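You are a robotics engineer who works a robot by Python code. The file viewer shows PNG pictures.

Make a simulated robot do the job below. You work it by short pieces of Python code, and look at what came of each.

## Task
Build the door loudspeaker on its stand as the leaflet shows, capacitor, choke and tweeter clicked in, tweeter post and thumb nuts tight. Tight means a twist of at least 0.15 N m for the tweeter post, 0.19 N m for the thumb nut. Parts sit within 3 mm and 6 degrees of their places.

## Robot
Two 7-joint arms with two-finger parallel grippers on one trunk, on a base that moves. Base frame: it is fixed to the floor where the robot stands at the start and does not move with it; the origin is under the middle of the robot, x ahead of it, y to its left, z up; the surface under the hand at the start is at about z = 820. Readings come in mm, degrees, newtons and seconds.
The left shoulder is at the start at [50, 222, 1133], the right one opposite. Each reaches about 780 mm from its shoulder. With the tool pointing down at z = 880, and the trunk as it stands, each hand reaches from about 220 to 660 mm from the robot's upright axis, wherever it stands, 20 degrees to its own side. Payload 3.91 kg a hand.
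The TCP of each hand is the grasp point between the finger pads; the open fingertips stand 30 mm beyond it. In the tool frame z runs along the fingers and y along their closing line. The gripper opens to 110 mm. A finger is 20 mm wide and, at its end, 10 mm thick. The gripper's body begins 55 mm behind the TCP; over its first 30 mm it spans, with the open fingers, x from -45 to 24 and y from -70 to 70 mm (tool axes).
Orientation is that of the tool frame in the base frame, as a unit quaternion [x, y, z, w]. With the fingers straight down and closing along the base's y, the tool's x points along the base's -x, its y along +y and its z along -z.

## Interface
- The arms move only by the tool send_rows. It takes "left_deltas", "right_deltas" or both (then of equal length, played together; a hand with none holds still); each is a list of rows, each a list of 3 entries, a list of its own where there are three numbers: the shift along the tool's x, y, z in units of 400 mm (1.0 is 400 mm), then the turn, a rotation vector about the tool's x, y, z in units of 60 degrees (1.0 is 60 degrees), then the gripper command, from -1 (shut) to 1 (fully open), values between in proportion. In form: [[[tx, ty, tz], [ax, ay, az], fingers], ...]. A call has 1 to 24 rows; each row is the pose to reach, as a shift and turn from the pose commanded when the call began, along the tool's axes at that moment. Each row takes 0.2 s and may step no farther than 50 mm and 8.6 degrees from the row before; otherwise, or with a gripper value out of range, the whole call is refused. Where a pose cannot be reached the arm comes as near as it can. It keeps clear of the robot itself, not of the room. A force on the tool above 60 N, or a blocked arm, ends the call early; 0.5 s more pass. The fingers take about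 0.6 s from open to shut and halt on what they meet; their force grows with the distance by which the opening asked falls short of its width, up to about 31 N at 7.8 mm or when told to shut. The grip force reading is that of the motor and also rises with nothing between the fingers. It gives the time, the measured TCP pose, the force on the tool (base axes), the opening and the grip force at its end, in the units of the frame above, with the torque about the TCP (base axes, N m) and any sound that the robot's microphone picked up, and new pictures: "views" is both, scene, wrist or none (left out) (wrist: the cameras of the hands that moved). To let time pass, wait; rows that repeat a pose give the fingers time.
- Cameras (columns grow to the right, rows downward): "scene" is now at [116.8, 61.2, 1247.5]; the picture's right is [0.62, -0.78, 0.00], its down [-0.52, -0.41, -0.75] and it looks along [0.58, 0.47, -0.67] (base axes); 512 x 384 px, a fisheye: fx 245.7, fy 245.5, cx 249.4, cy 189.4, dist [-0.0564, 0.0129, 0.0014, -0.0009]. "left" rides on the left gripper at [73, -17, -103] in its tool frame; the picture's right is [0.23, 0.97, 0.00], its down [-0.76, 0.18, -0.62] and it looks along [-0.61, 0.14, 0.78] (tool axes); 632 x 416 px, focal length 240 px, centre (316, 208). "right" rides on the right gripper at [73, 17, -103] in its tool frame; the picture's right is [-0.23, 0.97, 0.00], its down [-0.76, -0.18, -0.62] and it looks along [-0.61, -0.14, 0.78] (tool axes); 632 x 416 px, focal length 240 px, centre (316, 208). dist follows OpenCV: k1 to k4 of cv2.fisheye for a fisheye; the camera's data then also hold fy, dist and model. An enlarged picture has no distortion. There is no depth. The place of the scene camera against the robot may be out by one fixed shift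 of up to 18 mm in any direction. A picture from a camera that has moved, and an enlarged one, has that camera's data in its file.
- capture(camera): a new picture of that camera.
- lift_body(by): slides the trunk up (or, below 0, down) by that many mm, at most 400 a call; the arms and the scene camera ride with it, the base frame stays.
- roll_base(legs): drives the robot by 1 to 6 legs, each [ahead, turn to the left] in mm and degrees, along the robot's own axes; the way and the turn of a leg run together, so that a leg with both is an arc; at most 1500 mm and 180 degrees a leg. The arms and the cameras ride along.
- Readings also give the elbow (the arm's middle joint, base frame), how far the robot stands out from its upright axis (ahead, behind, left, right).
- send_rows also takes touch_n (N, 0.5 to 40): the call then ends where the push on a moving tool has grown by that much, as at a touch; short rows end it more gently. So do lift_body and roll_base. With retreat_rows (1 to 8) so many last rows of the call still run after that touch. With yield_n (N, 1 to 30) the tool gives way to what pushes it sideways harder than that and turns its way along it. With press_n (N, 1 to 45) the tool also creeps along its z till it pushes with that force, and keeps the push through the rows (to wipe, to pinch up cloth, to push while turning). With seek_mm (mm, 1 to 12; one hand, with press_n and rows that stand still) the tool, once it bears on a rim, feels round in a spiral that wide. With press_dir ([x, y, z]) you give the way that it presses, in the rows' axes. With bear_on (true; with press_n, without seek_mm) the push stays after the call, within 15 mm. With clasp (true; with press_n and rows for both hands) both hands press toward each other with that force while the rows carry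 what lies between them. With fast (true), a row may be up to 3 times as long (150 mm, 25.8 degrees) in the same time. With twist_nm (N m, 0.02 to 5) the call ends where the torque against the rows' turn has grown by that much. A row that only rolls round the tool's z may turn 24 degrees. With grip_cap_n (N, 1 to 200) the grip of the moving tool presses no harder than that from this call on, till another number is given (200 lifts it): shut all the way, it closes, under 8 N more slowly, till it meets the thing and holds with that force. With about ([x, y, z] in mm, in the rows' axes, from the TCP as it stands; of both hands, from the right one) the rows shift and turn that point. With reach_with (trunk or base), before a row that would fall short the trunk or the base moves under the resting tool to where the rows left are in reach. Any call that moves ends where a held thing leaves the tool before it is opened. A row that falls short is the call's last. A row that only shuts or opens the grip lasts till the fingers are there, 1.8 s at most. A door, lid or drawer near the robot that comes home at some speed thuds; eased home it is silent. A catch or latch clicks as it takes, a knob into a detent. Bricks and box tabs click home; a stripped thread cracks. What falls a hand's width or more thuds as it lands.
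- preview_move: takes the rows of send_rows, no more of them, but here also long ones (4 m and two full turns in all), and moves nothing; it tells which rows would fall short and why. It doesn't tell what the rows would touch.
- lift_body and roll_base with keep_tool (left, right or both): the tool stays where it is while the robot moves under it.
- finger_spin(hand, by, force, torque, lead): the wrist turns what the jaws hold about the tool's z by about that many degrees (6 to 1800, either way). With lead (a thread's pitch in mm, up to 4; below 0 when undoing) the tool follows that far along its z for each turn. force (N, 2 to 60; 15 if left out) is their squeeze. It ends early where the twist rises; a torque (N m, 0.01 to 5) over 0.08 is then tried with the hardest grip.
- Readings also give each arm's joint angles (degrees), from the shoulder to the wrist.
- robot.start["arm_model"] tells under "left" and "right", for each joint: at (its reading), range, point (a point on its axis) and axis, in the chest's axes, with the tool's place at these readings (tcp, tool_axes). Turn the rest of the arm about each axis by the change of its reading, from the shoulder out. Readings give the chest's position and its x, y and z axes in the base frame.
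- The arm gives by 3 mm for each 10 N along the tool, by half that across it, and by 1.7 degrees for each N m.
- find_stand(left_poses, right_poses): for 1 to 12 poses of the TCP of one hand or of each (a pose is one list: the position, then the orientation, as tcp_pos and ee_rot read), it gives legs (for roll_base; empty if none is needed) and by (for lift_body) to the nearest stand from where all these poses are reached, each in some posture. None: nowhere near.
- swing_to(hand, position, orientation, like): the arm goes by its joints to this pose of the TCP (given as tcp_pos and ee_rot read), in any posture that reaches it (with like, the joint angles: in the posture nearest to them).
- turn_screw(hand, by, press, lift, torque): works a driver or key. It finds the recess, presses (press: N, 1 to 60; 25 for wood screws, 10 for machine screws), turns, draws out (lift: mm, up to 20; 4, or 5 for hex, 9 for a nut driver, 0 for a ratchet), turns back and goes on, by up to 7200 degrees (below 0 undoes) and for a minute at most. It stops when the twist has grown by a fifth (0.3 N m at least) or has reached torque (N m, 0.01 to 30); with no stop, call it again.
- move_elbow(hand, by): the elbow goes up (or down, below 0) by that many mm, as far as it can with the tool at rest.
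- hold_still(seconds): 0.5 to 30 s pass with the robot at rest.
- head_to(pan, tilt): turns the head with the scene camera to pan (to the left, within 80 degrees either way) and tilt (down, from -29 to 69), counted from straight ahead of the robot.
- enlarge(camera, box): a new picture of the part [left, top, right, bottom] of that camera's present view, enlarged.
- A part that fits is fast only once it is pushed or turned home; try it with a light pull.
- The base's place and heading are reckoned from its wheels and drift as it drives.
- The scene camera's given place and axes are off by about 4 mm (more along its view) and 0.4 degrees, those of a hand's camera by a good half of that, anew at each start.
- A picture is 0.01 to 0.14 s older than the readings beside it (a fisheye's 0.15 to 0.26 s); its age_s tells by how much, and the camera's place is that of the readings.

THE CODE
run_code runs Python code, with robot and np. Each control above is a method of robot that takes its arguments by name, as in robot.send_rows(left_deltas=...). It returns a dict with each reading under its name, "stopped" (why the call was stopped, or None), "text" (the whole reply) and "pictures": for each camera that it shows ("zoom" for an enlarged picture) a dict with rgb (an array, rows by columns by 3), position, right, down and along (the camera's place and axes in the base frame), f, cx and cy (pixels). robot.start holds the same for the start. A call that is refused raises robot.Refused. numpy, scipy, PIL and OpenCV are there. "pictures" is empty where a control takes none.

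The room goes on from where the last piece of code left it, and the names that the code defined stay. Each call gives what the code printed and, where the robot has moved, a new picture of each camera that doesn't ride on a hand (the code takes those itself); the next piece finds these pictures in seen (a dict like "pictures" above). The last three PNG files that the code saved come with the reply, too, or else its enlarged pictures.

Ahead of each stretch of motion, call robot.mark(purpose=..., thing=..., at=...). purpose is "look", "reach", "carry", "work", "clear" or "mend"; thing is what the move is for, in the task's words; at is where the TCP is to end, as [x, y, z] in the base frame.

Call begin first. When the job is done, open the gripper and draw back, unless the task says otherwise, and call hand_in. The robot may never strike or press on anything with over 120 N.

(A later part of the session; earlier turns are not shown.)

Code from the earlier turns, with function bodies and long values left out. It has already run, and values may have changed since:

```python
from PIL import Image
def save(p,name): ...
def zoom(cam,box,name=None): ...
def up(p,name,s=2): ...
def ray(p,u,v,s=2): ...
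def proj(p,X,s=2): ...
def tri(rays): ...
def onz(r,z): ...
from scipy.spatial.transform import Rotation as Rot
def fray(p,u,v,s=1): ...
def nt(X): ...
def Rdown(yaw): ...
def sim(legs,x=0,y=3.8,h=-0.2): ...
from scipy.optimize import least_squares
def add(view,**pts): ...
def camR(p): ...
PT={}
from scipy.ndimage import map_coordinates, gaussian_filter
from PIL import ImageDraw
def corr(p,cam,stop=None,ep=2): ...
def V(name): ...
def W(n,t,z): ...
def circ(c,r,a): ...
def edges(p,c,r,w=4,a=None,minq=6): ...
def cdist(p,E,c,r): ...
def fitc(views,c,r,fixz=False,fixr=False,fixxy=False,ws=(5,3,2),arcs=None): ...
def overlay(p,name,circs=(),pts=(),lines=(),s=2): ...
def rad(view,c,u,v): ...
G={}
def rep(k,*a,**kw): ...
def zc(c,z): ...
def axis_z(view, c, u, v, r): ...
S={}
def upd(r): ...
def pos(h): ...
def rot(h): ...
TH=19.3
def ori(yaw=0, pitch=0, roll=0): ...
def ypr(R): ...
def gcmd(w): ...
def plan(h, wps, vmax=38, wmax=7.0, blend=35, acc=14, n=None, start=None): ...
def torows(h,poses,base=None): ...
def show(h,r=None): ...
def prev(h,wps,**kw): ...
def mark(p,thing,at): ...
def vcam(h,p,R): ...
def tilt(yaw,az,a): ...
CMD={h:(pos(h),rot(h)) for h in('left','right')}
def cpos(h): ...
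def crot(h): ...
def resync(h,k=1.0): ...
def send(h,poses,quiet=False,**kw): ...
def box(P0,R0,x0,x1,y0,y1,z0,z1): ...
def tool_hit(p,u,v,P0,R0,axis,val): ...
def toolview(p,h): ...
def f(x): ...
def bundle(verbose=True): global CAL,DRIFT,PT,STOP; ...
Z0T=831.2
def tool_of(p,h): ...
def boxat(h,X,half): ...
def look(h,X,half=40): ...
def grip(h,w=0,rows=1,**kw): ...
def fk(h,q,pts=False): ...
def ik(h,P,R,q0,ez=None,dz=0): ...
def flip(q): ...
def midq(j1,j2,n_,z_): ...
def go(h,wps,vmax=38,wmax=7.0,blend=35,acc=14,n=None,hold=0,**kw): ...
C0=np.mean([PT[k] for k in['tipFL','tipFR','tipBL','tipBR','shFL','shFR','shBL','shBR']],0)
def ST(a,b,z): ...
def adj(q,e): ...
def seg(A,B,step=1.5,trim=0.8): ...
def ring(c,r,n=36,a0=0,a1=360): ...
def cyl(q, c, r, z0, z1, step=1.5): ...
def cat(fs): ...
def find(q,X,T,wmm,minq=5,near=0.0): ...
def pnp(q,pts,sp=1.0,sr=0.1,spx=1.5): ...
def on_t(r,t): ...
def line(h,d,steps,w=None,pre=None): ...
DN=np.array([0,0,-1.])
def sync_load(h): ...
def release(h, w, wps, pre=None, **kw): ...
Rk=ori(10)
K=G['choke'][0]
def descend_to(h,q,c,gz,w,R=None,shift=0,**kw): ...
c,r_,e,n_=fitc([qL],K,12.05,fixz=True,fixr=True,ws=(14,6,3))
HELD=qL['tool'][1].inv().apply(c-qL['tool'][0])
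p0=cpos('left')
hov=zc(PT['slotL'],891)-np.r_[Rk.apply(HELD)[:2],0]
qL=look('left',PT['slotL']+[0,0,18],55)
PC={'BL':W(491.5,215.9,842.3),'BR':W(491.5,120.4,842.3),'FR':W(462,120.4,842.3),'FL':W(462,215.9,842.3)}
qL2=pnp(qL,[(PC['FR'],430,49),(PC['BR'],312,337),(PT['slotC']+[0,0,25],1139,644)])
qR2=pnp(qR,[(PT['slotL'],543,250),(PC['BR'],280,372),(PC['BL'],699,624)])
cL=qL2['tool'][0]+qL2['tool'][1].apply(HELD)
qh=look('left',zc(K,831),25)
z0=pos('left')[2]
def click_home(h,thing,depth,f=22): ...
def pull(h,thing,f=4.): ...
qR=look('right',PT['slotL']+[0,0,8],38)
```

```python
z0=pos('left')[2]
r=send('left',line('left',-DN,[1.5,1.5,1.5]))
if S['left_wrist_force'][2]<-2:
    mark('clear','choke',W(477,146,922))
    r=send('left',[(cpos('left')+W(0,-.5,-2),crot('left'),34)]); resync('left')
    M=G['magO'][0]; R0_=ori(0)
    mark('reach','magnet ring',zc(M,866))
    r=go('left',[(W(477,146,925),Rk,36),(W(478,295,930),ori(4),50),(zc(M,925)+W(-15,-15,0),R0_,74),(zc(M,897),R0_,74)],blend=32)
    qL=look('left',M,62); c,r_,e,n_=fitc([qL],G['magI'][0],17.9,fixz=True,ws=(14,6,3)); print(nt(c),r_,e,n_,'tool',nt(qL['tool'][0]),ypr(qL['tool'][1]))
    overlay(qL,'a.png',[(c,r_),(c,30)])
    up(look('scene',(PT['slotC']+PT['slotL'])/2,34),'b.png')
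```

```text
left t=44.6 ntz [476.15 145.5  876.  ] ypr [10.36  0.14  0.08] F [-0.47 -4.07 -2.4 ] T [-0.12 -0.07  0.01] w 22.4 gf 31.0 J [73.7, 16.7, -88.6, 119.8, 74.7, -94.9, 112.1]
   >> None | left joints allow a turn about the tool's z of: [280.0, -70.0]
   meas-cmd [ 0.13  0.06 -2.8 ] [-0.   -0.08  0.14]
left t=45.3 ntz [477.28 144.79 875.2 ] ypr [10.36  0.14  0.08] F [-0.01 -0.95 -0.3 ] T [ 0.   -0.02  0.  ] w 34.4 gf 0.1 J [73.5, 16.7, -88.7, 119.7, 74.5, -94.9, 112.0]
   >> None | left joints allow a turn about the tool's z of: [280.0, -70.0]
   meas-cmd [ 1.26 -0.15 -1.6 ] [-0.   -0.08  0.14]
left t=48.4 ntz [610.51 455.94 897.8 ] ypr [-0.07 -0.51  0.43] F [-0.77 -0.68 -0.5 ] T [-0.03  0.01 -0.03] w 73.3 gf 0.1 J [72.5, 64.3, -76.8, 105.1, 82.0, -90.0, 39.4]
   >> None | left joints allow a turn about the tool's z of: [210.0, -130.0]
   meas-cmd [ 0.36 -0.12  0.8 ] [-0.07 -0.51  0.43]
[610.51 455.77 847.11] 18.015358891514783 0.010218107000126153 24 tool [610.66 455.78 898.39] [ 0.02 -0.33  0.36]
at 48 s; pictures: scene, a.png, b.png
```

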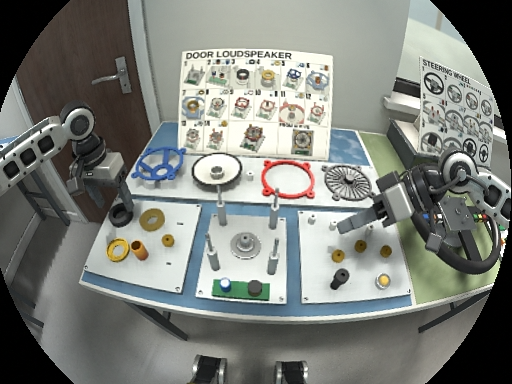

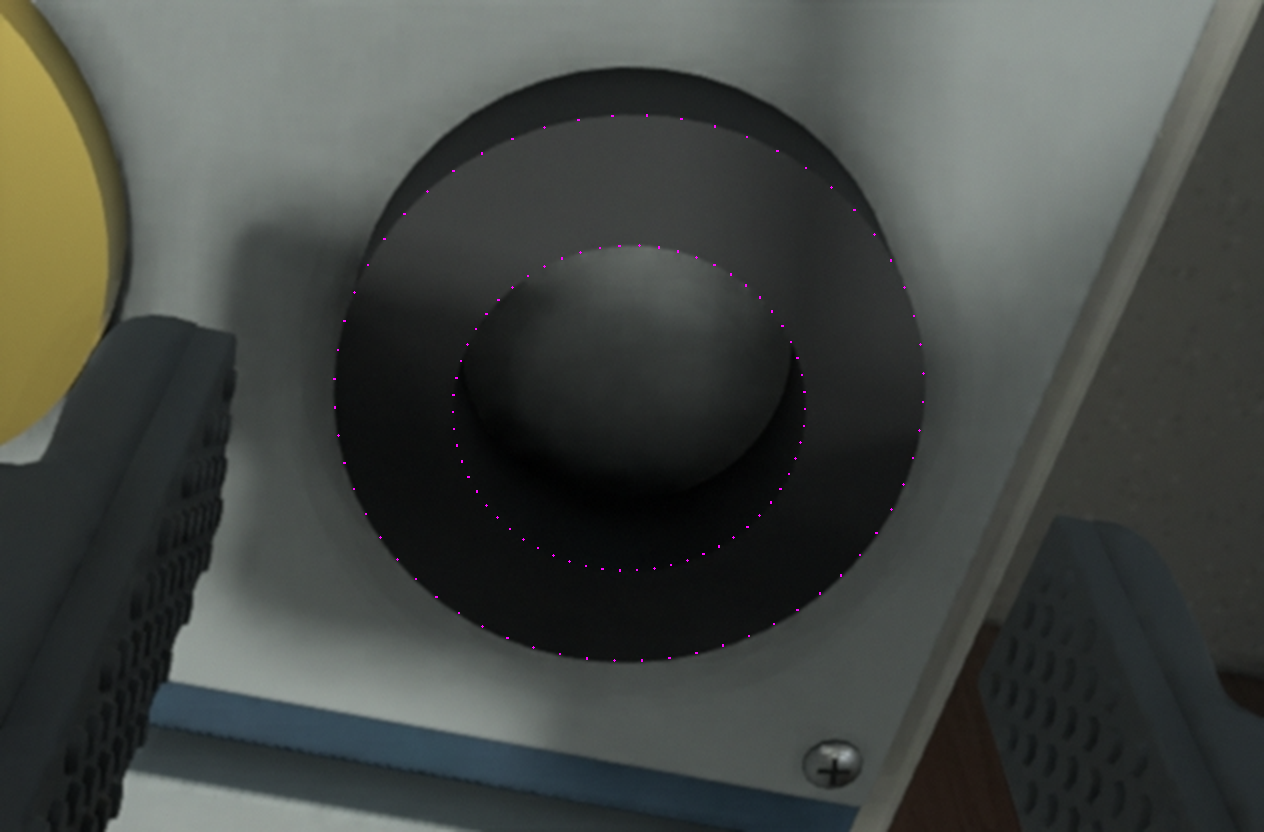

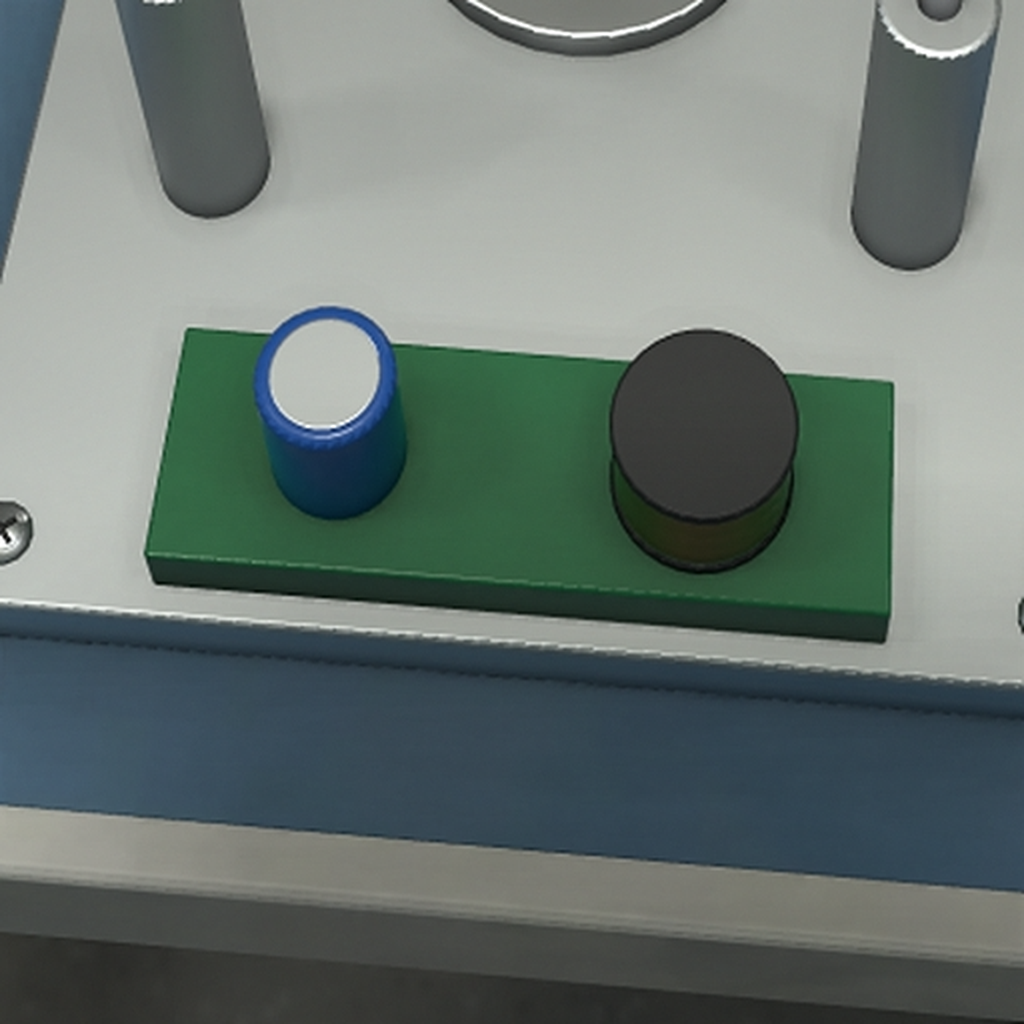

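```python
def true_rot(h,q):
    a,b=rot(h),q['tool'][1]; return Rot.from_rotvec(0.5*(b*a.inv()).as_rotvec())*a
def set_rot(h,q,k=0.7):
    R=crot(h); CMD[h]=(cpos(h),Rot.from_rotvec(k*(true_rot(h,q)*R.inv()).as_rotvec())*R)
set_rot('left',qL)
r=descend_to('left',qL,c,Z0T+5+30,72,R0_)
r=grip('left',0)
qL=look('left',M,72); c,r_,e,n_=fitc([qL],M,30,fixz=True,fixr=True,ws=(10,6,3)); HELD=qL['tool'][1].inv().apply(c-qL['tool'][0]); print(nt(c),e,n_,'in tool',HELD,nt(qL['tool'][0]),ypr(qL['tool'][1]))
overlay(qL,'c.png',[(c,r_),(c,18)])
p0=cpos('left'); hov=zc(C0,903)-np.r_[R0_.apply(HELD)[:2],0]
mark('carry','magnet ring',hov)
r=go('left',[(p0+[0,0,50],),(W(570,320,920),),(hov+W(0,0,16),),(hov,)],blend=25)
pl=robot.capture(camera='left')['pictures']['left']; up(pl,'a.png')
qR=look('right',PT['pole'],60); overlay(qR,'b.png',pts=[PT['pole']])
```

```text
left t=49.6 ntz [610.53 455.72 865.9 ] ypr [-0.07  0.11 -0.02] F [ 0.81 -1.02 -0.1 ] T [0.01 0.03 0.01] w 72.3 gf 0.1 J [70.0, 64.1, -79.7, 104.1, 79.6, -84.5, 39.2]
   >> None | left joints allow a turn about the tool's z of: [210.0, -130.0]
   meas-cmd [ 0.02 -0.05 -0.3 ] [-0.07  0.11 -0.02]
left t=50.6 ntz [610.63 455.69 866.  ] ypr [-0.07  0.11 -0.02] F [-0.75  0.58  0.7 ] T [ 0.01 -0.   -0.01] w 59.3 gf 30.5 J [70.0, 64.1, -79.7, 104.1, 79.6, -84.5, 39.3]
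   >> None | left joints allow a turn about the tool's z of: [210.0, -130.0]
   meas-cmd [ 0.12 -0.08 -0.2 ] [-0.07  0.11 -0.02]
[609.41 456.19 847.09] 0.05302318481371593 58 in tool [ 0.18  0.03 19.49] [609.51 456.16 866.57] [ 0.07  0.21 -0.  ]
left t=53.5 ntz [568.59 168.33 901.2 ] ypr [-0.07 -0.    0.  ] F [ 0.26  0.44 -1.2 ] T [-0.03  0.03  0.02] w 59.3 gf 31.0 J [76.9, 20.9, -82.7, 106.1, 78.7, -95.8, 83.3]
   >> None | left joints allow a turn about the tool's z of: [250.0, -90.0]
   meas-cmd [-1.14  0.22 -1.8 ] [-0.07  0.    0.  ]
at 53 s; pictures: scene, c.png, a.png, b.png
```

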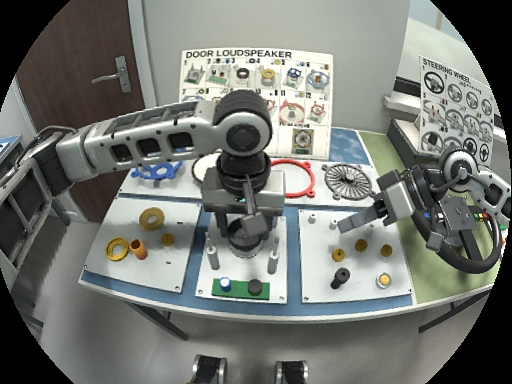

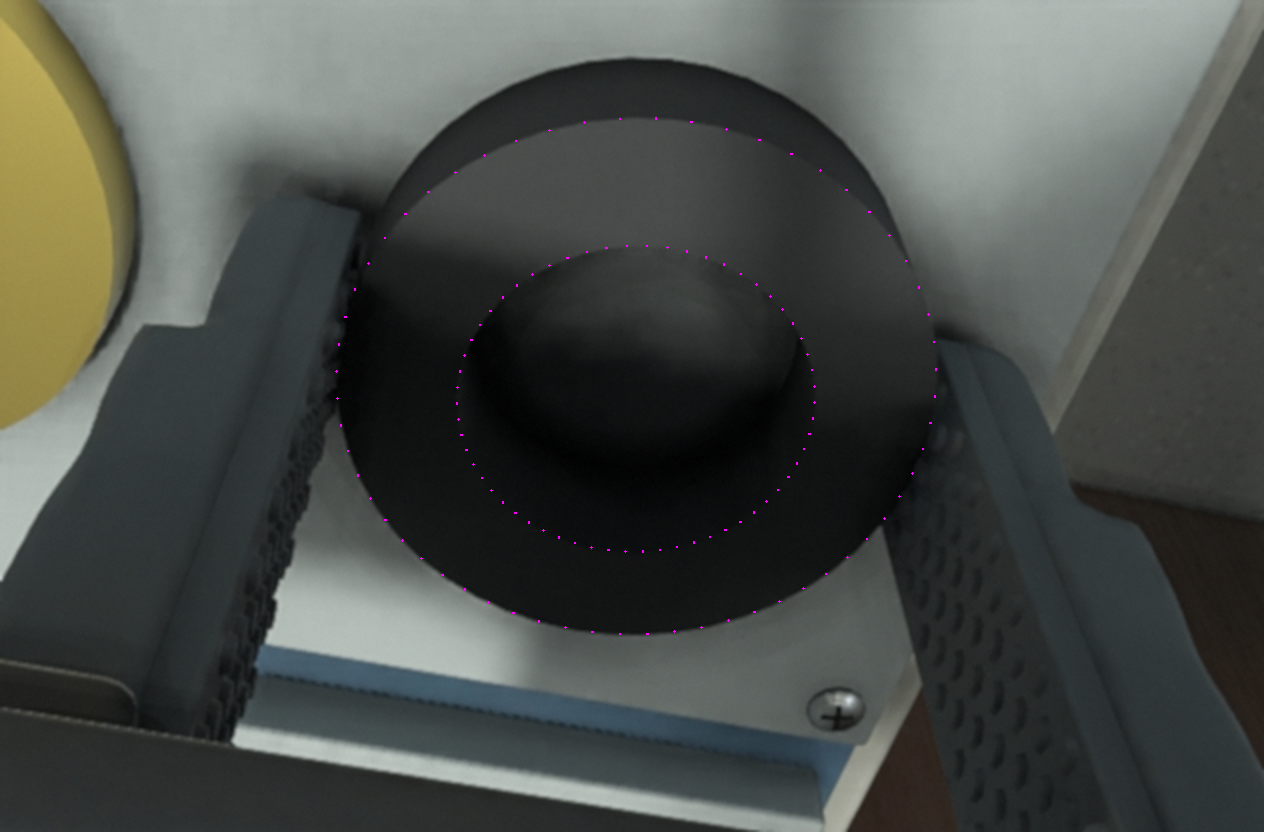

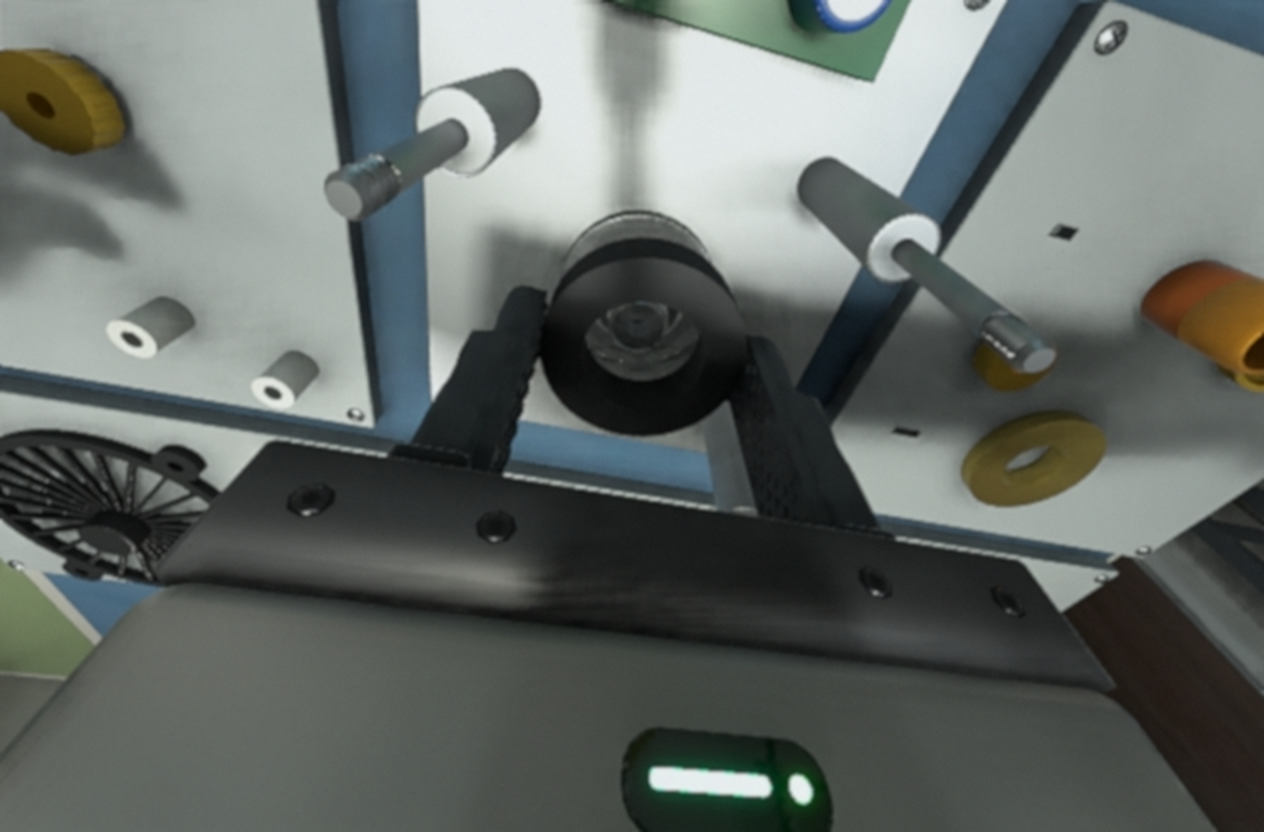

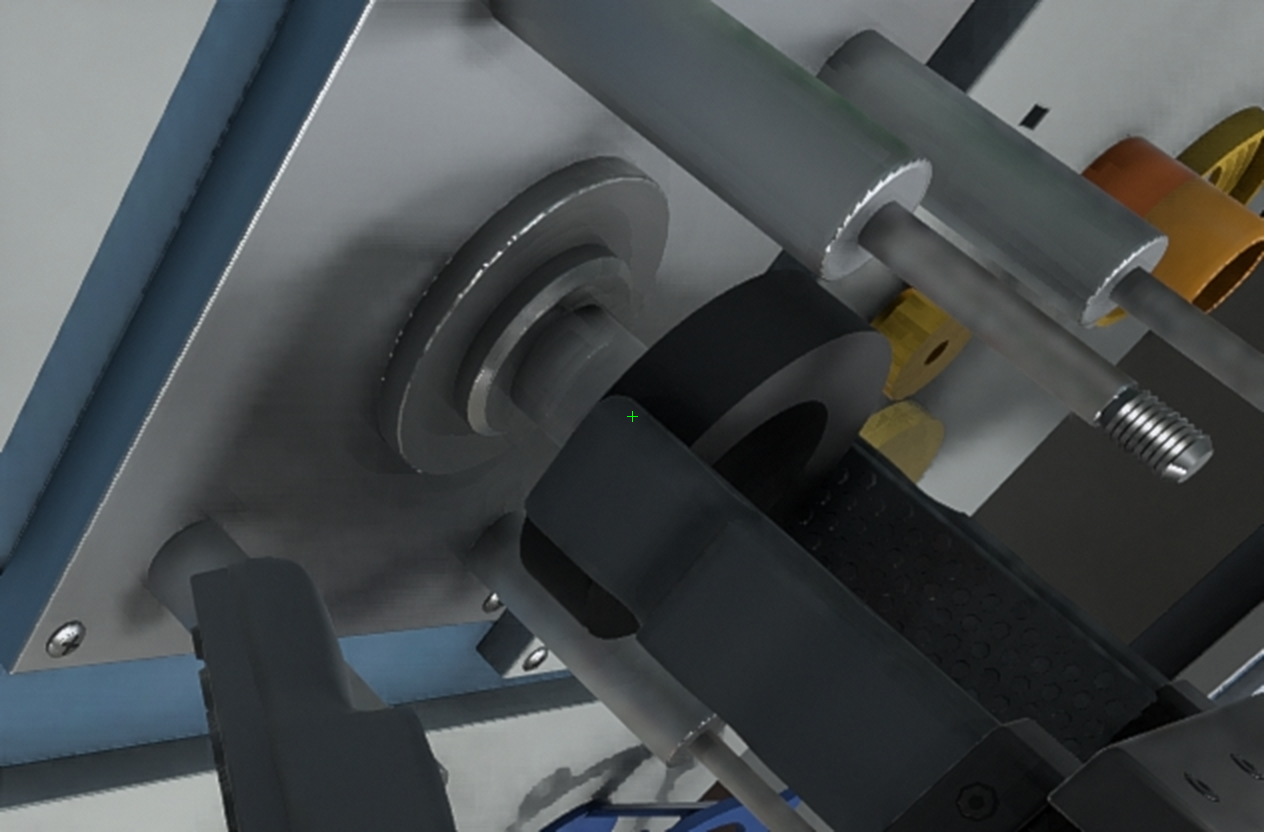

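```python
POST={'FL':ST(-50,50,0),'FR':ST(-50,-50,0),'BL':ST(50,50,0),'BR':ST(50,-50,0)}
DIM=dict(post=8.0,stud=2.75,thread=3.0,tip=2.1,ztip=939.5,zsh=892.8)
def hand_mask(q,X,h):
    if 'tool' not in q: return np.ones(len(X),bool)
    P,R=q['tool']; o=R.inv().apply(q['position']-P); D=R.inv().apply(X-P)-o; w=S[h+'_grip_width']/2
    ok=np.ones(len(X),bool)
    for lo,hi in[((-12,w-2,-56),(12,w+17,31.5)),((-12,-w-17,-56),(12,-w+2,31.5)),((-25,-71,-110),(25,71,-53))]:
        t0=(np.array(lo)-o)/D; t1=(np.array(hi)-o)/D
        tn=np.minimum(t0,t1).max(1); tf=np.maximum(t0,t1).min(1); ok&=~((tn<tf)&(tn<1)&(tf>0))
    return ok
def shiftf(f,e): return f
def register(views,feats,h,ws=(2.0,1.0,0.5),sp=1.0,sr=0.1,verbose=True,draw=None):
    # feats(q) -> dict name: (X,T); one shared pose correction for all views of this stop
    e=np.zeros(6)
    for w in ws:
        M_=[]
        for i,q in enumerate(views):
            qa=adj(q,e); qa['_g']=q.setdefault('_g',gaussian_filter(np.asarray(q['rgb'],float),(1.0,1.0,0)))
            for name,(X,T) in feats(qa).items():
                ok,E,N,sc=find(qa,X,T,w,near=0.3); ok&=hand_mask(qa,X,h)
                if ok.sum()>1: M_.append((i,name,X[ok],E[ok],N[ok],sc[ok]))
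        def res(e,parts=False):
            qs=[adj(q,e) for q in views]
            o=[((proj(qs[i],X,1)-E)*N).sum(1)/sc for i,_,X,E,N,sc in M_]
            return o if parts else np.r_[np.concatenate(o)/0.15,e[:3]/sp*3,e[3:]/sr*3]
        def rho(z):
            n_=len(z)-6; r_=np.vstack([np.log1p(z),1/(1+z),-1/(1+z)**2]); r_[0,n_:]=z[n_:]; r_[1,n_:]=1; r_[2,n_:]=0; return r_
        e=least_squares(res,e,loss=rho).x
    if verbose: print('reg',h,nt(e[:3]),e[3:],{f'{i}{n_}':(len(o),round(float(np.median(o)),2)) for (i,n_,*_),o in zip(M_,res(e,True))})
    out=[adj(q,e) for q in views]
    if draw:
        ims=[]
        for i,q in enumerate(out):
            im=Image.fromarray(np.asarray(q['rgb']).astype('uint8')); d=ImageDraw.Draw(im)
            for X,T in feats(q).values():
                for u,v in proj(q,X[hand_mask(q,X,h)],1): d.ellipse([u-1,v-1,u+1,v+1],fill=(255,0,255))
            ims.append(np.array(im))
        while len(ims)%2: ims.append(ims[0]*0)
        Image.fromarray(np.vstack([np.hstack(ims[i:i+2]) for i in range(0,len(ims),2)])).save(draw)
    return out
def stud_feats(q,keys,zlo=896,post=True):
    F={}
    for k in keys:
        c=POST[k]
        if post:
            a,b=cyl(q,c,DIM['post'],838,888,2.5); F[k+'pa']=a; F[k+'pb']=b
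        if zlo<922: a,b=cyl(q,c,DIM['stud'],zlo,925,1.5); F[k+'sa']=a; F[k+'sb']=b
        a,b=cyl(q,c,DIM['thread'],929,937,1.0); F[k+'ta']=a; F[k+'tb']=b
        F[k+'tip']=ring(zc(c,DIM['ztip']),DIM['tip'],20)
    return F
vs=[look('left',zc(POST['FL'],912),62),look('left',zc(POST['FR'],912),55),look('left',zc(C0,870),62)]
def feats(q):
    F=stud_feats(q,['FL','FR']); F['plate']=ring(zc(C0,831.3),30,14,TH+150,TH+210); return F
vs=register(vs,feats,'left',draw='a.png')
q=vs[2]; c,r_,e,n_=fitc([q],q['tool'][0]+q['tool'][1].apply(HELD),30,fixz=True,fixr=True,ws=(8,4,3)); print('magnet',nt(c),e,n_,'off',nt(C0-c))
up(vs[0],'b.png')
```

```text
reg left [ 0.44 -0.76 -0.67] [-0.02  0.    0.02] {'0FLpa': (20, -0.05), '0FLpb': (15, 0.06), '0FLsa': (16, 0.13), '0FLsb': (19, -0.11), '0FLta': (8, -0.02), '0FLtb': (4, 0.09), '0FLtip': (19, 0.0), '1FRpa': (20, -0.01), '1FRpb': (19, 0.08), '1FRsa': (11, 0.11), '1FRsb': (16, -0.13), '1FRta': (8, -0.04), '1FRtb': (8, 0.06), '1FRtip': (20, 0.01), '2plate': (3, -0.0)}
magnet [567.74 168.92 882.46] 0.002556893942525562 61 off [   1.81   -0.78 -882.46]
at 53 s; pictures: a.png, b.png
```

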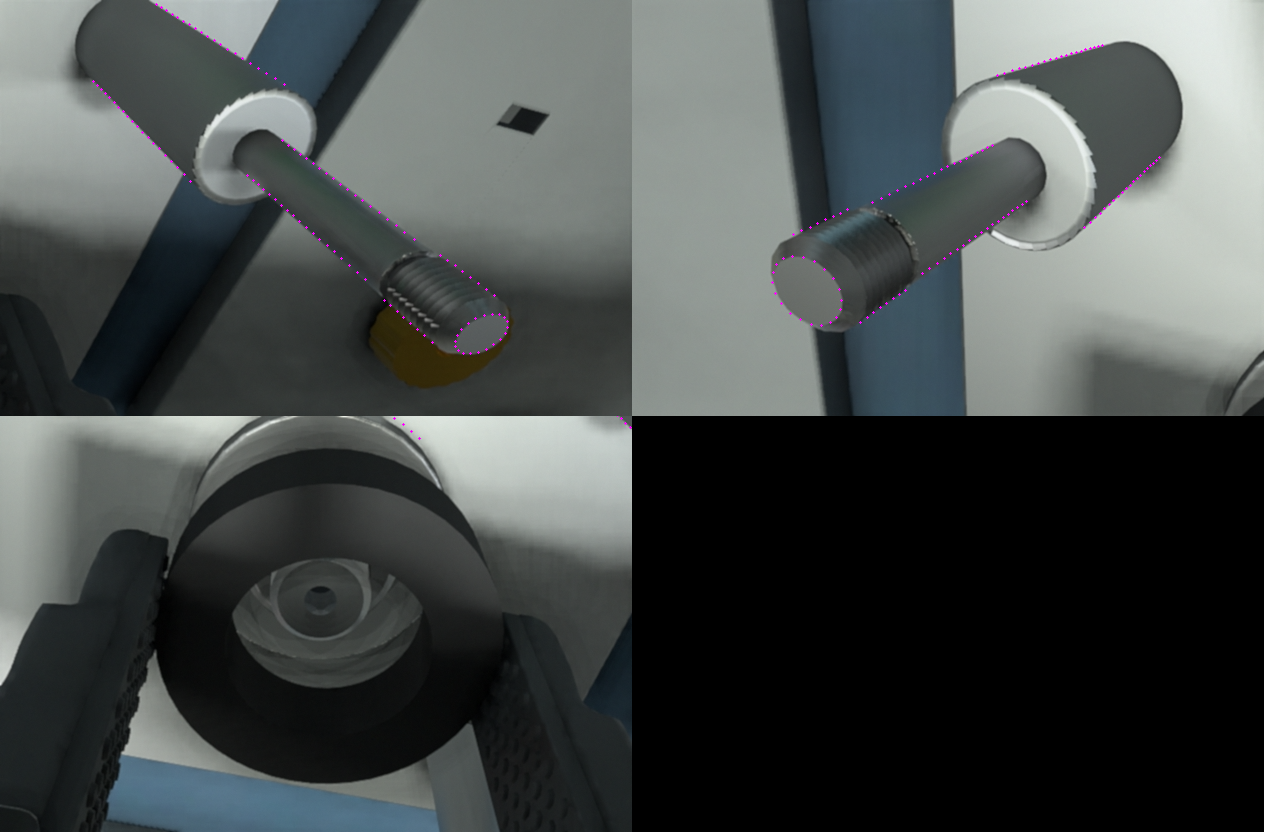

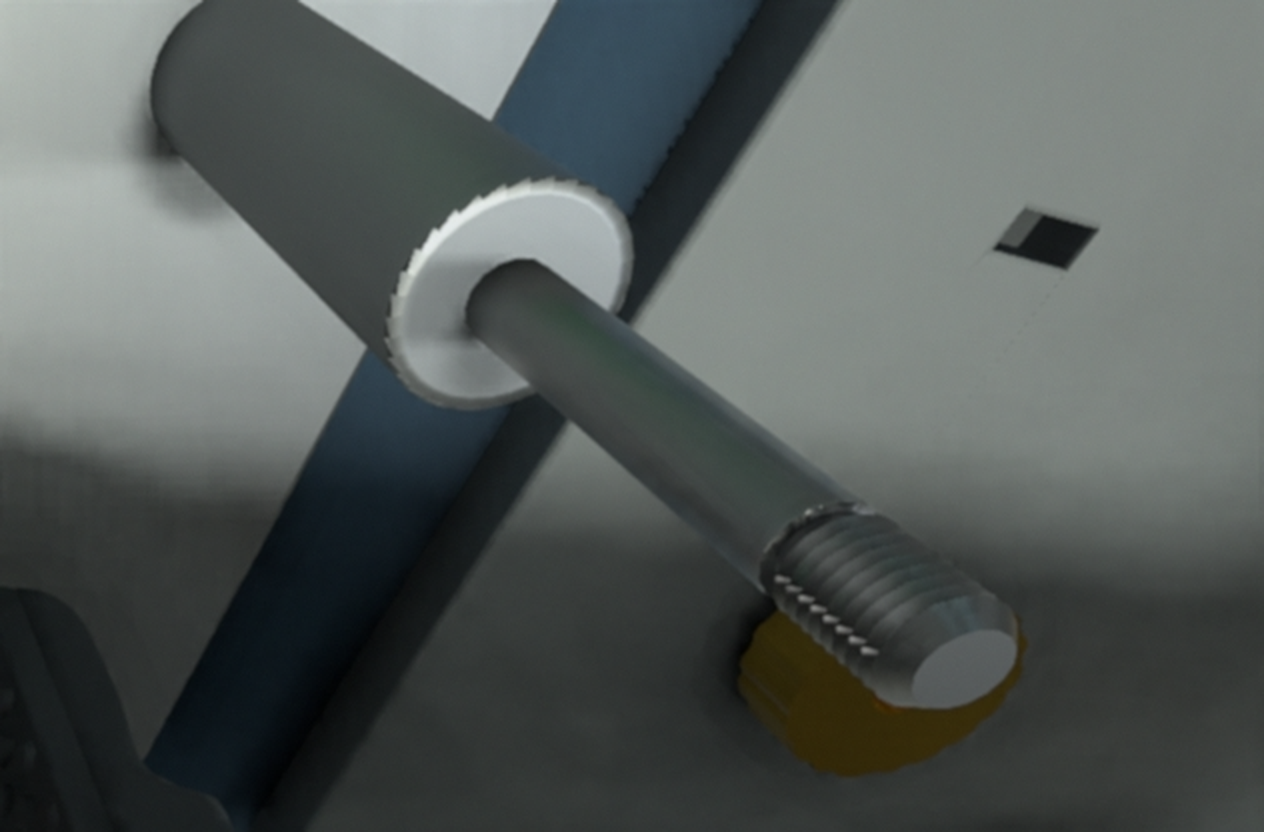

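```python
DIM['stud']=2.87
def steps(total,fast=8,slow=1.6,slowlen=6,over=1.5):
    s=[];x=0
    while x<total+over-1e-6:
        rem=total-slowlen-x
        d=slow if rem<=slow else min(fast,max(slow,rem*0.6),3+3*len(s))
        x=min(x+d,total+over); s.append(x)
    return s
z0=pos('left')[2]
mark('carry','magnet ring',cpos('left')+W(1.8,-.8,-29.3))
r=send('left',line('left',DN,steps(29.3,fast=5,slowlen=8),pre=W(1.8,-.8,0)),touch_n=5); print('sank',z0-pos('left')[2])
qR=look('right',PT['pole'],60); overlay(qR,'b.png',[(zc(C0,853.2),30),(zc(C0,853.2),18)],pts=[PT['pole']])
qL=look('left',zc(C0,853),70); overlay(qL,'a.png',[(zc(C0,853.2),30),(zc(C0,853.2),18)],pts=[PT['pole']])
```

```text
left t=56.3 ntz [569.72 167.62 872.3 ] ypr [-0.07  0.11 -0.02] F [-0.35 -0.09 -0.2 ] T [0.   0.   0.01] w 59.3 gf 31.0 J [73.9, 20.6, -84.9, 104.4, 75.1, -93.0, 82.2]
   >> None | left joints allow a turn about the tool's z of: [250.0, -100.0]
   meas-cmd [-1.81  0.31  0.1 ] [-0.07  0.11 -0.02]
sank 28.90000000000009
at 56 s; pictures: scene, b.png, a.png
```

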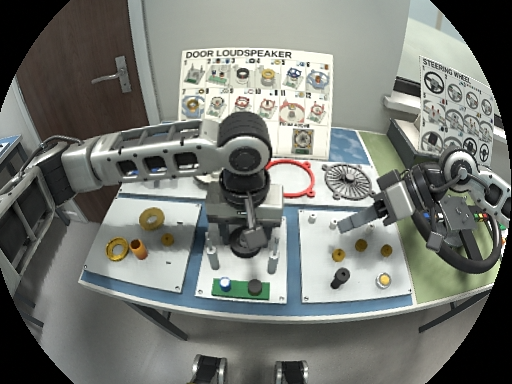

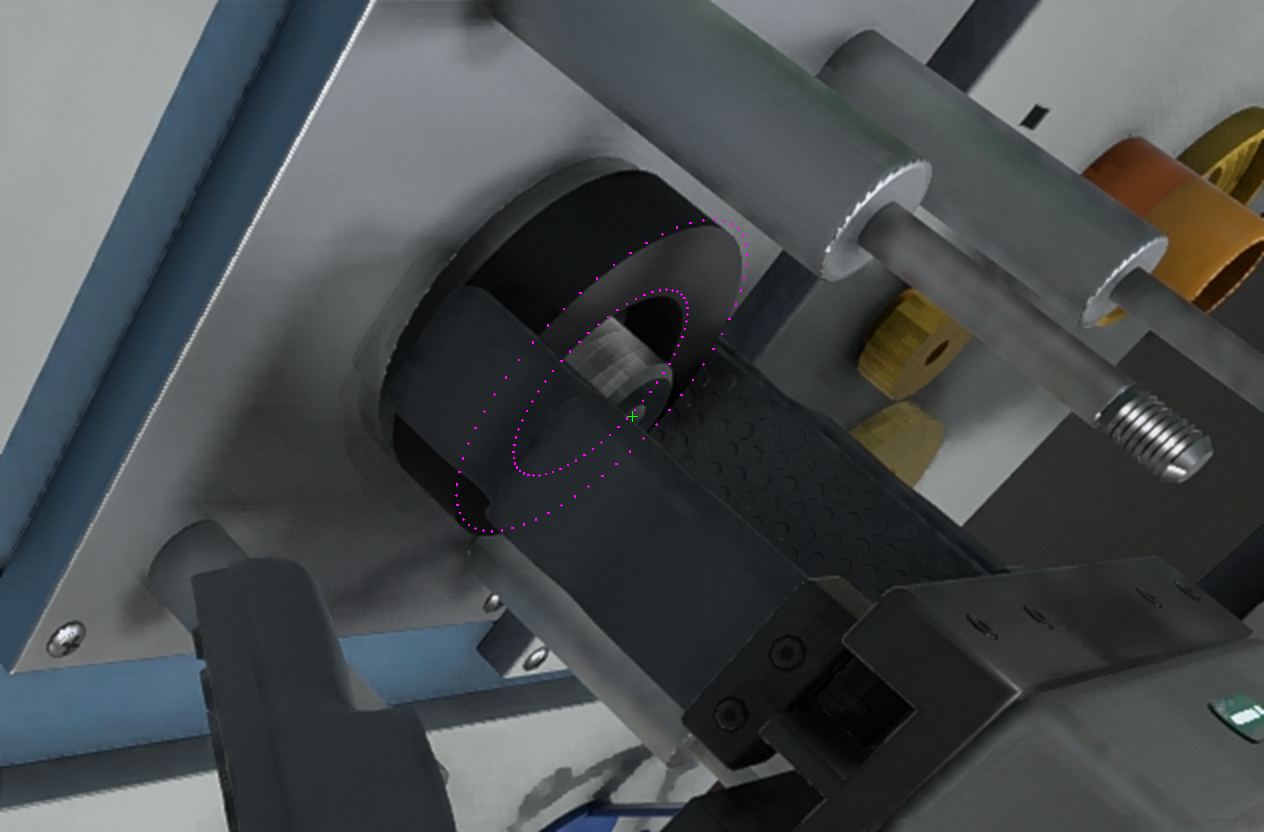

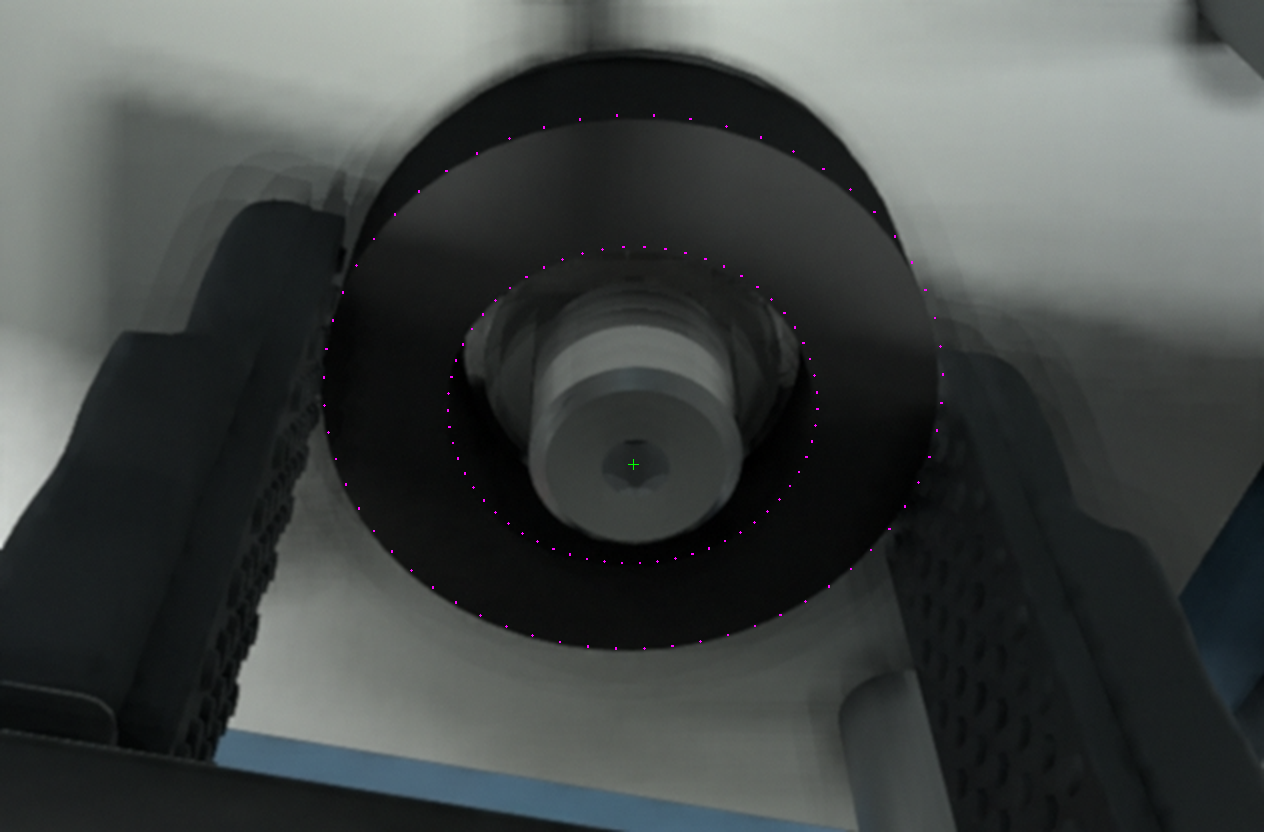

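```python
resync('left',0.6)
WA=G['wasO'][0]
mark('clear','magnet ring',zc(C0,905))
r=send('left',[(cpos('left'),crot('left'),72)],quiet=True)
mark('reach','top plate',zc(WA,863))
r=go('left',[(zc(cpos('left'),915),R0_,72),(W(571,300,918),),(zc(WA,912)+W(-4,-6,0),),(zc(WA,886),)],blend=28)
qL=look('left',WA,66)
def fit2(q,c,rs,fixz=True,ws=(12,6,3),dz=None):
    # concentric circles of known radii (dz: their heights over c)
    x=np.array(c,float); dz=[0]*len(rs) if dz is None else dz; n_=2 if fixz else 3
    for w in ws:
        Es=[edges(q,x+[0,0,d],r_,w,np.arange(0,360,3.),minq=4) for r_,d in zip(rs,dz)]
        f=lambda y:np.concatenate([cdist(q,E,np.r_[y,x[n_:]]+[0,0,d],r_) for E,r_,d in zip(Es,rs,dz) if len(E)])
        s=least_squares(f,x[:n_],loss='cauchy',f_scale=0.15); x[:n_]=s.x
    e=f(s.x); return x,float(np.median(abs(e))),len(e)
c,e,n_=fit2(qL,WA,[29,14]); print(nt(c),e,n_,'tool',nt(qL['tool'][0]),ypr(qL['tool'][1]))
c2,e,n_=fit2(qL,c,[29,14],fixz=False,ws=(4,3)); print('free z',nt(c2),e)
overlay(qL,'a.png',[(c,29),(c,14)])
qS=look('scene',zc(C0,850),30); overlay(qS,'b.png',[(zc(C0,853.2),30),(zc(C0,853.2),18)],pts=[PT['pole']])
```

```text
left t=59.2 ntz [610.02 373.47 885.3 ] ypr [ 0.04 -0.02 -0.11] F [ 0.45  0.69 -0.2 ] T [-0.02 -0.02  0.01] w 72.3 gf 0.1 J [74.3, 53.9, -80.5, 107.9, 80.4, -89.7, 52.7]
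   >> None | left joints allow a turn about the tool's z of: [220.0, -120.0]
   meas-cmd [-0.02  0.43 -0.7 ] [ 0.04 -0.02 -0.11]
[609.43 371.99 839.14] 0.06267015745788207 236 tool [610.26 373.09 885.41] [-0.08 -0.04 -0.14]
free z [609.59 372.03 838.81] 0.05403408073472438
at 59 s; pictures: scene, a.png, b.png
```

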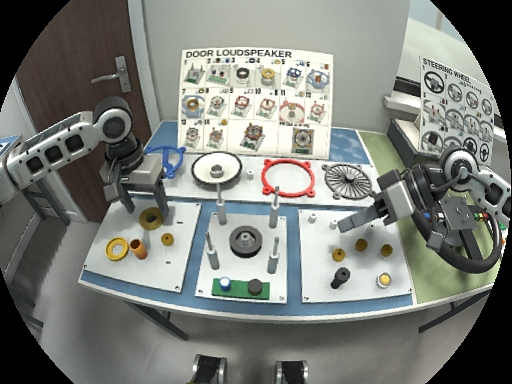

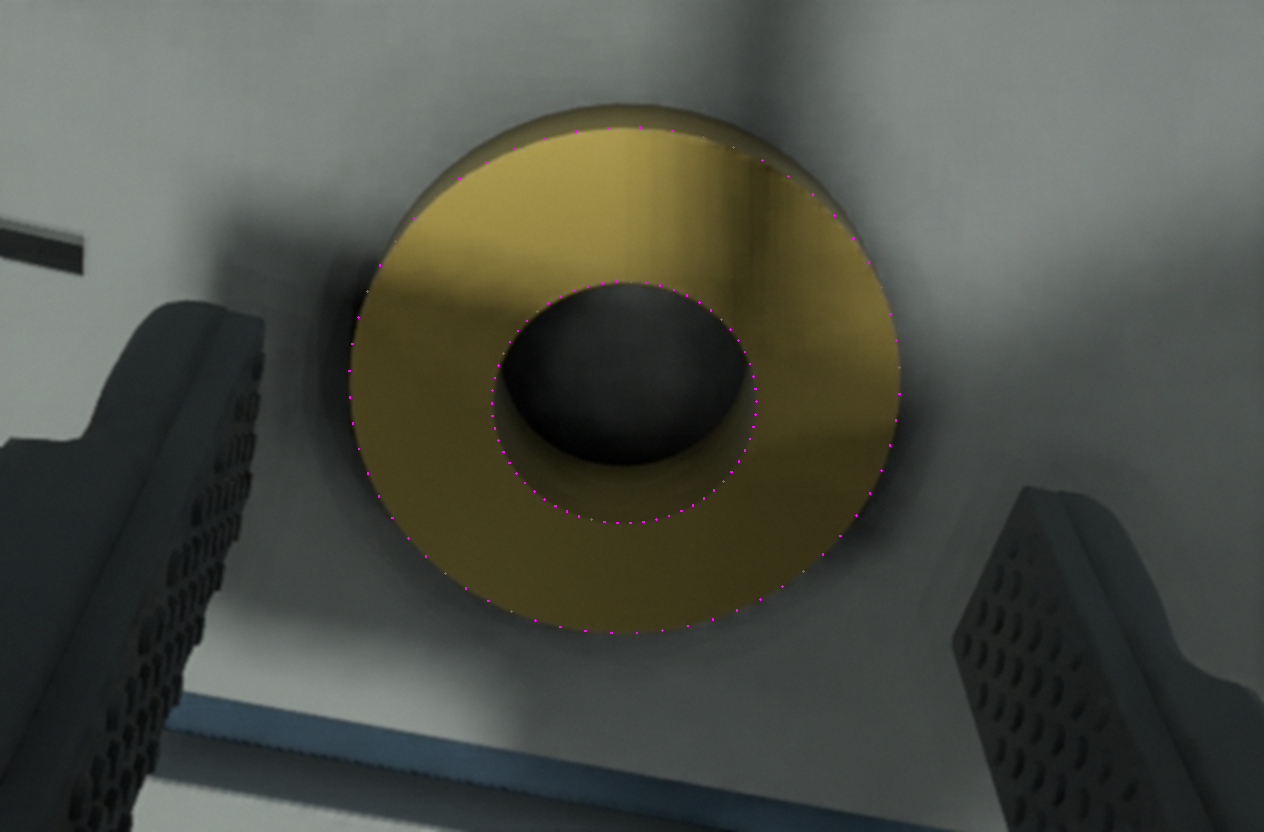

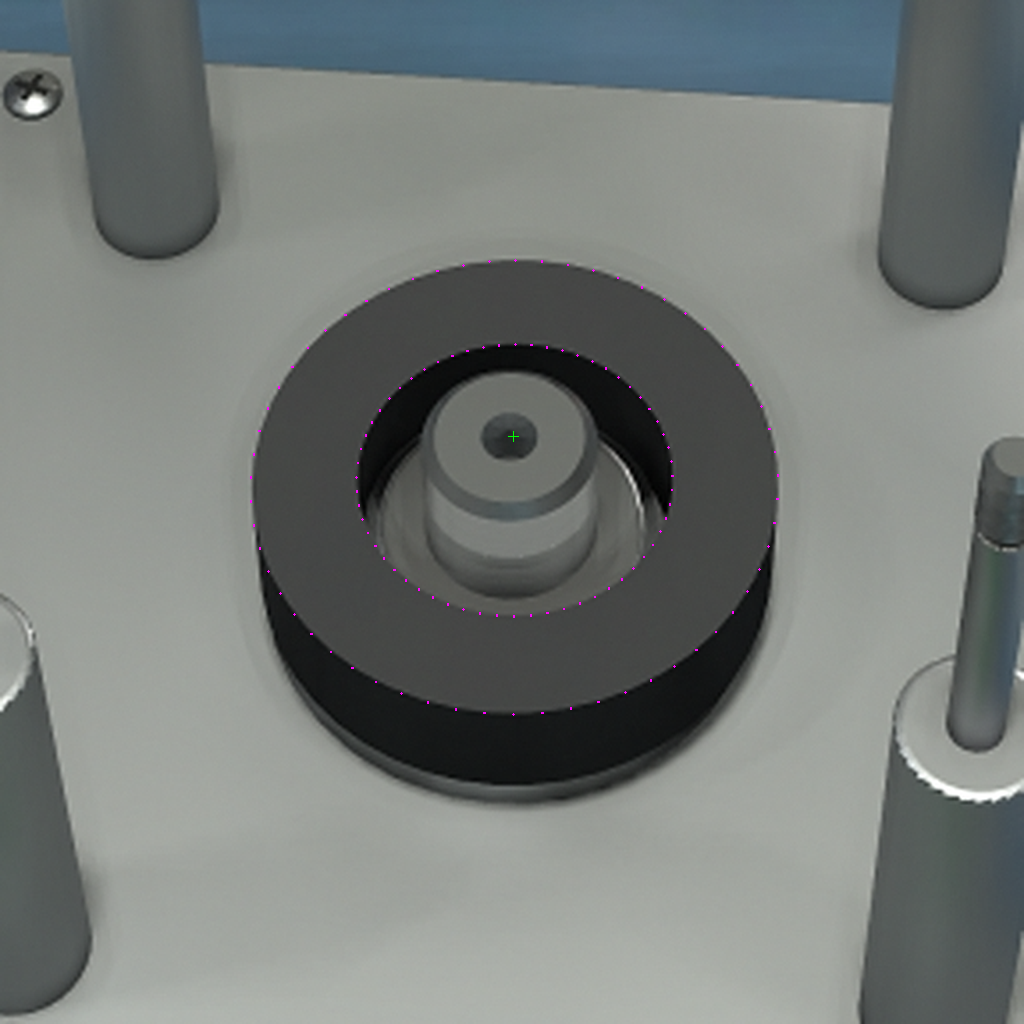

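```python
r=descend_to('left',qL,c2,c2[2]-8+1.8+30,70,R0_)
r=grip('left',0)
qL=look('left',WA,72); c,e,n_=fit2(qL,WA,[29,14]); c2,e,n_=fit2(qL,c,[29,14],fixz=False,ws=(4,3))
HELD=qL['tool'][1].inv().apply((c+c2)/2-qL['tool'][0]); print(nt(c),nt(c2),e,n_,'in tool',HELD,nt(qL['tool'][0]),ypr(qL['tool'][1]))
p0=cpos('left'); hov=zc(C0,898)-np.r_[R0_.apply(HELD)[:2],0]
mark('carry','top plate',hov)
r=go('left',[(p0+[0,0,45],),(W(570,300,914),),(hov+W(0,0,15),),(hov,)],blend=25)
def reg_centre(h,zlo=896,post=True,half=62,zc_=870,draw='a.png'):
    vs=[look(h,zc(POST['FL'],915),60),look(h,zc(POST['FR'],915),55),look(h,zc(C0,zc_),half)]
    return register(vs,lambda q:stud_feats(q,['FL','FR'],zlo,post),h,draw=draw)
vs=reg_centre('left',half=66); q=vs[2]
c,e,n_=fit2(q,q['tool'][0]+q['tool'][1].apply(HELD),[29,14]); c2,e,n_=fit2(q,c,[29,14],fixz=False,ws=(4,3)); print('washer',nt(c),nt(c2),e,n_,'off',nt(C0-c),nt(C0-c2),ypr(q['tool'][1]))
overlay(q,'b.png',[(c,29),(c,14)],pts=[PT['pole']])
```

```text
left t=60.2 ntz [609.31 372.66 863.8 ] ypr [-0.07 -0.02 -0.11] F [ 0.73  0.27 -0.5 ] T [-0.03 -0.01 -0.01] w 70.6 gf 0.1 J [71.9, 53.3, -81.5, 107.1, 78.0, -87.2, 52.7]
   >> None | left joints allow a turn about the tool's z of: [220.0, -120.0]
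   meas-cmd [-0.28  0.63  1.19] [-0.07 -0.02 -0.11]
left t=61.2 ntz [609.41 372.62 863.9 ] ypr [-0.07 -0.02 -0.11] F [-0.63  0.01  0.3 ] T [-0.06 -0.03  0.  ] w 57.3 gf 31.2 J [71.8, 53.3, -81.5, 107.1, 78.0, -87.2, 52.7]
   >> None | left joints allow a turn about the tool's z of: [220.0, -120.0]
   meas-cmd [-0.19  0.59  1.29] [-0.07 -0.02 -0.11]
[611.09 372.46 839.14] [610.47 372.3  840.11] 0.05437585299913117 229 in tool [-0.26  0.08 24.79] [610.52 372.41 864.42] [-0.17 -0.01 -0.24]
left t=63.6 ntz [570.18 168.94 898.9 ] ypr [-0.07 -0.02 -0.11] F [ 0.03 -0.22 -1.6 ] T [-0.01  0.01  0.02] w 57.3 gf 30.7 J [76.1, 20.7, -83.0, 105.4, 77.9, -95.2, 82.8]
   >> None | left joints allow a turn about the tool's z of: [250.0, -90.0]
   meas-cmd [0.9  0.88 0.9 ] [-0.07 -0.02 -0.11]
reg left [-1.07  0.48 -1.21] [-0.06  0.05  0.04] {'0FLpa': (18, -0.02), '0FLpb': (11, 0.05), '0FLsa': (18, -0.01), '0FLsb': (19, 0.01), '0FLta': (8, -0.04), '0FLtb': (6, 0.06), '0FLtip': (19, -0.0), '1FRpa': (20, -0.05), '1FRpb': (19, 0.04), '1FRsa': (8, -0.01), '1FRsb': (19, 0.01), '1FRta': (8, -0.0), '1FRtb': (7, 0.11), '1FRtip': (20, 0.01), '2FLpa': (9, -0.03)}
washer [569.68 168.03 873.32] [569.3  167.93 873.92] 0.044310803246399466 222 off [  -0.13    0.11 -873.32] [   0.25    0.21 -873.92] [-0.04  0.03 -0.03]
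at 64 s; pictures: scene, a.png, b.png
```

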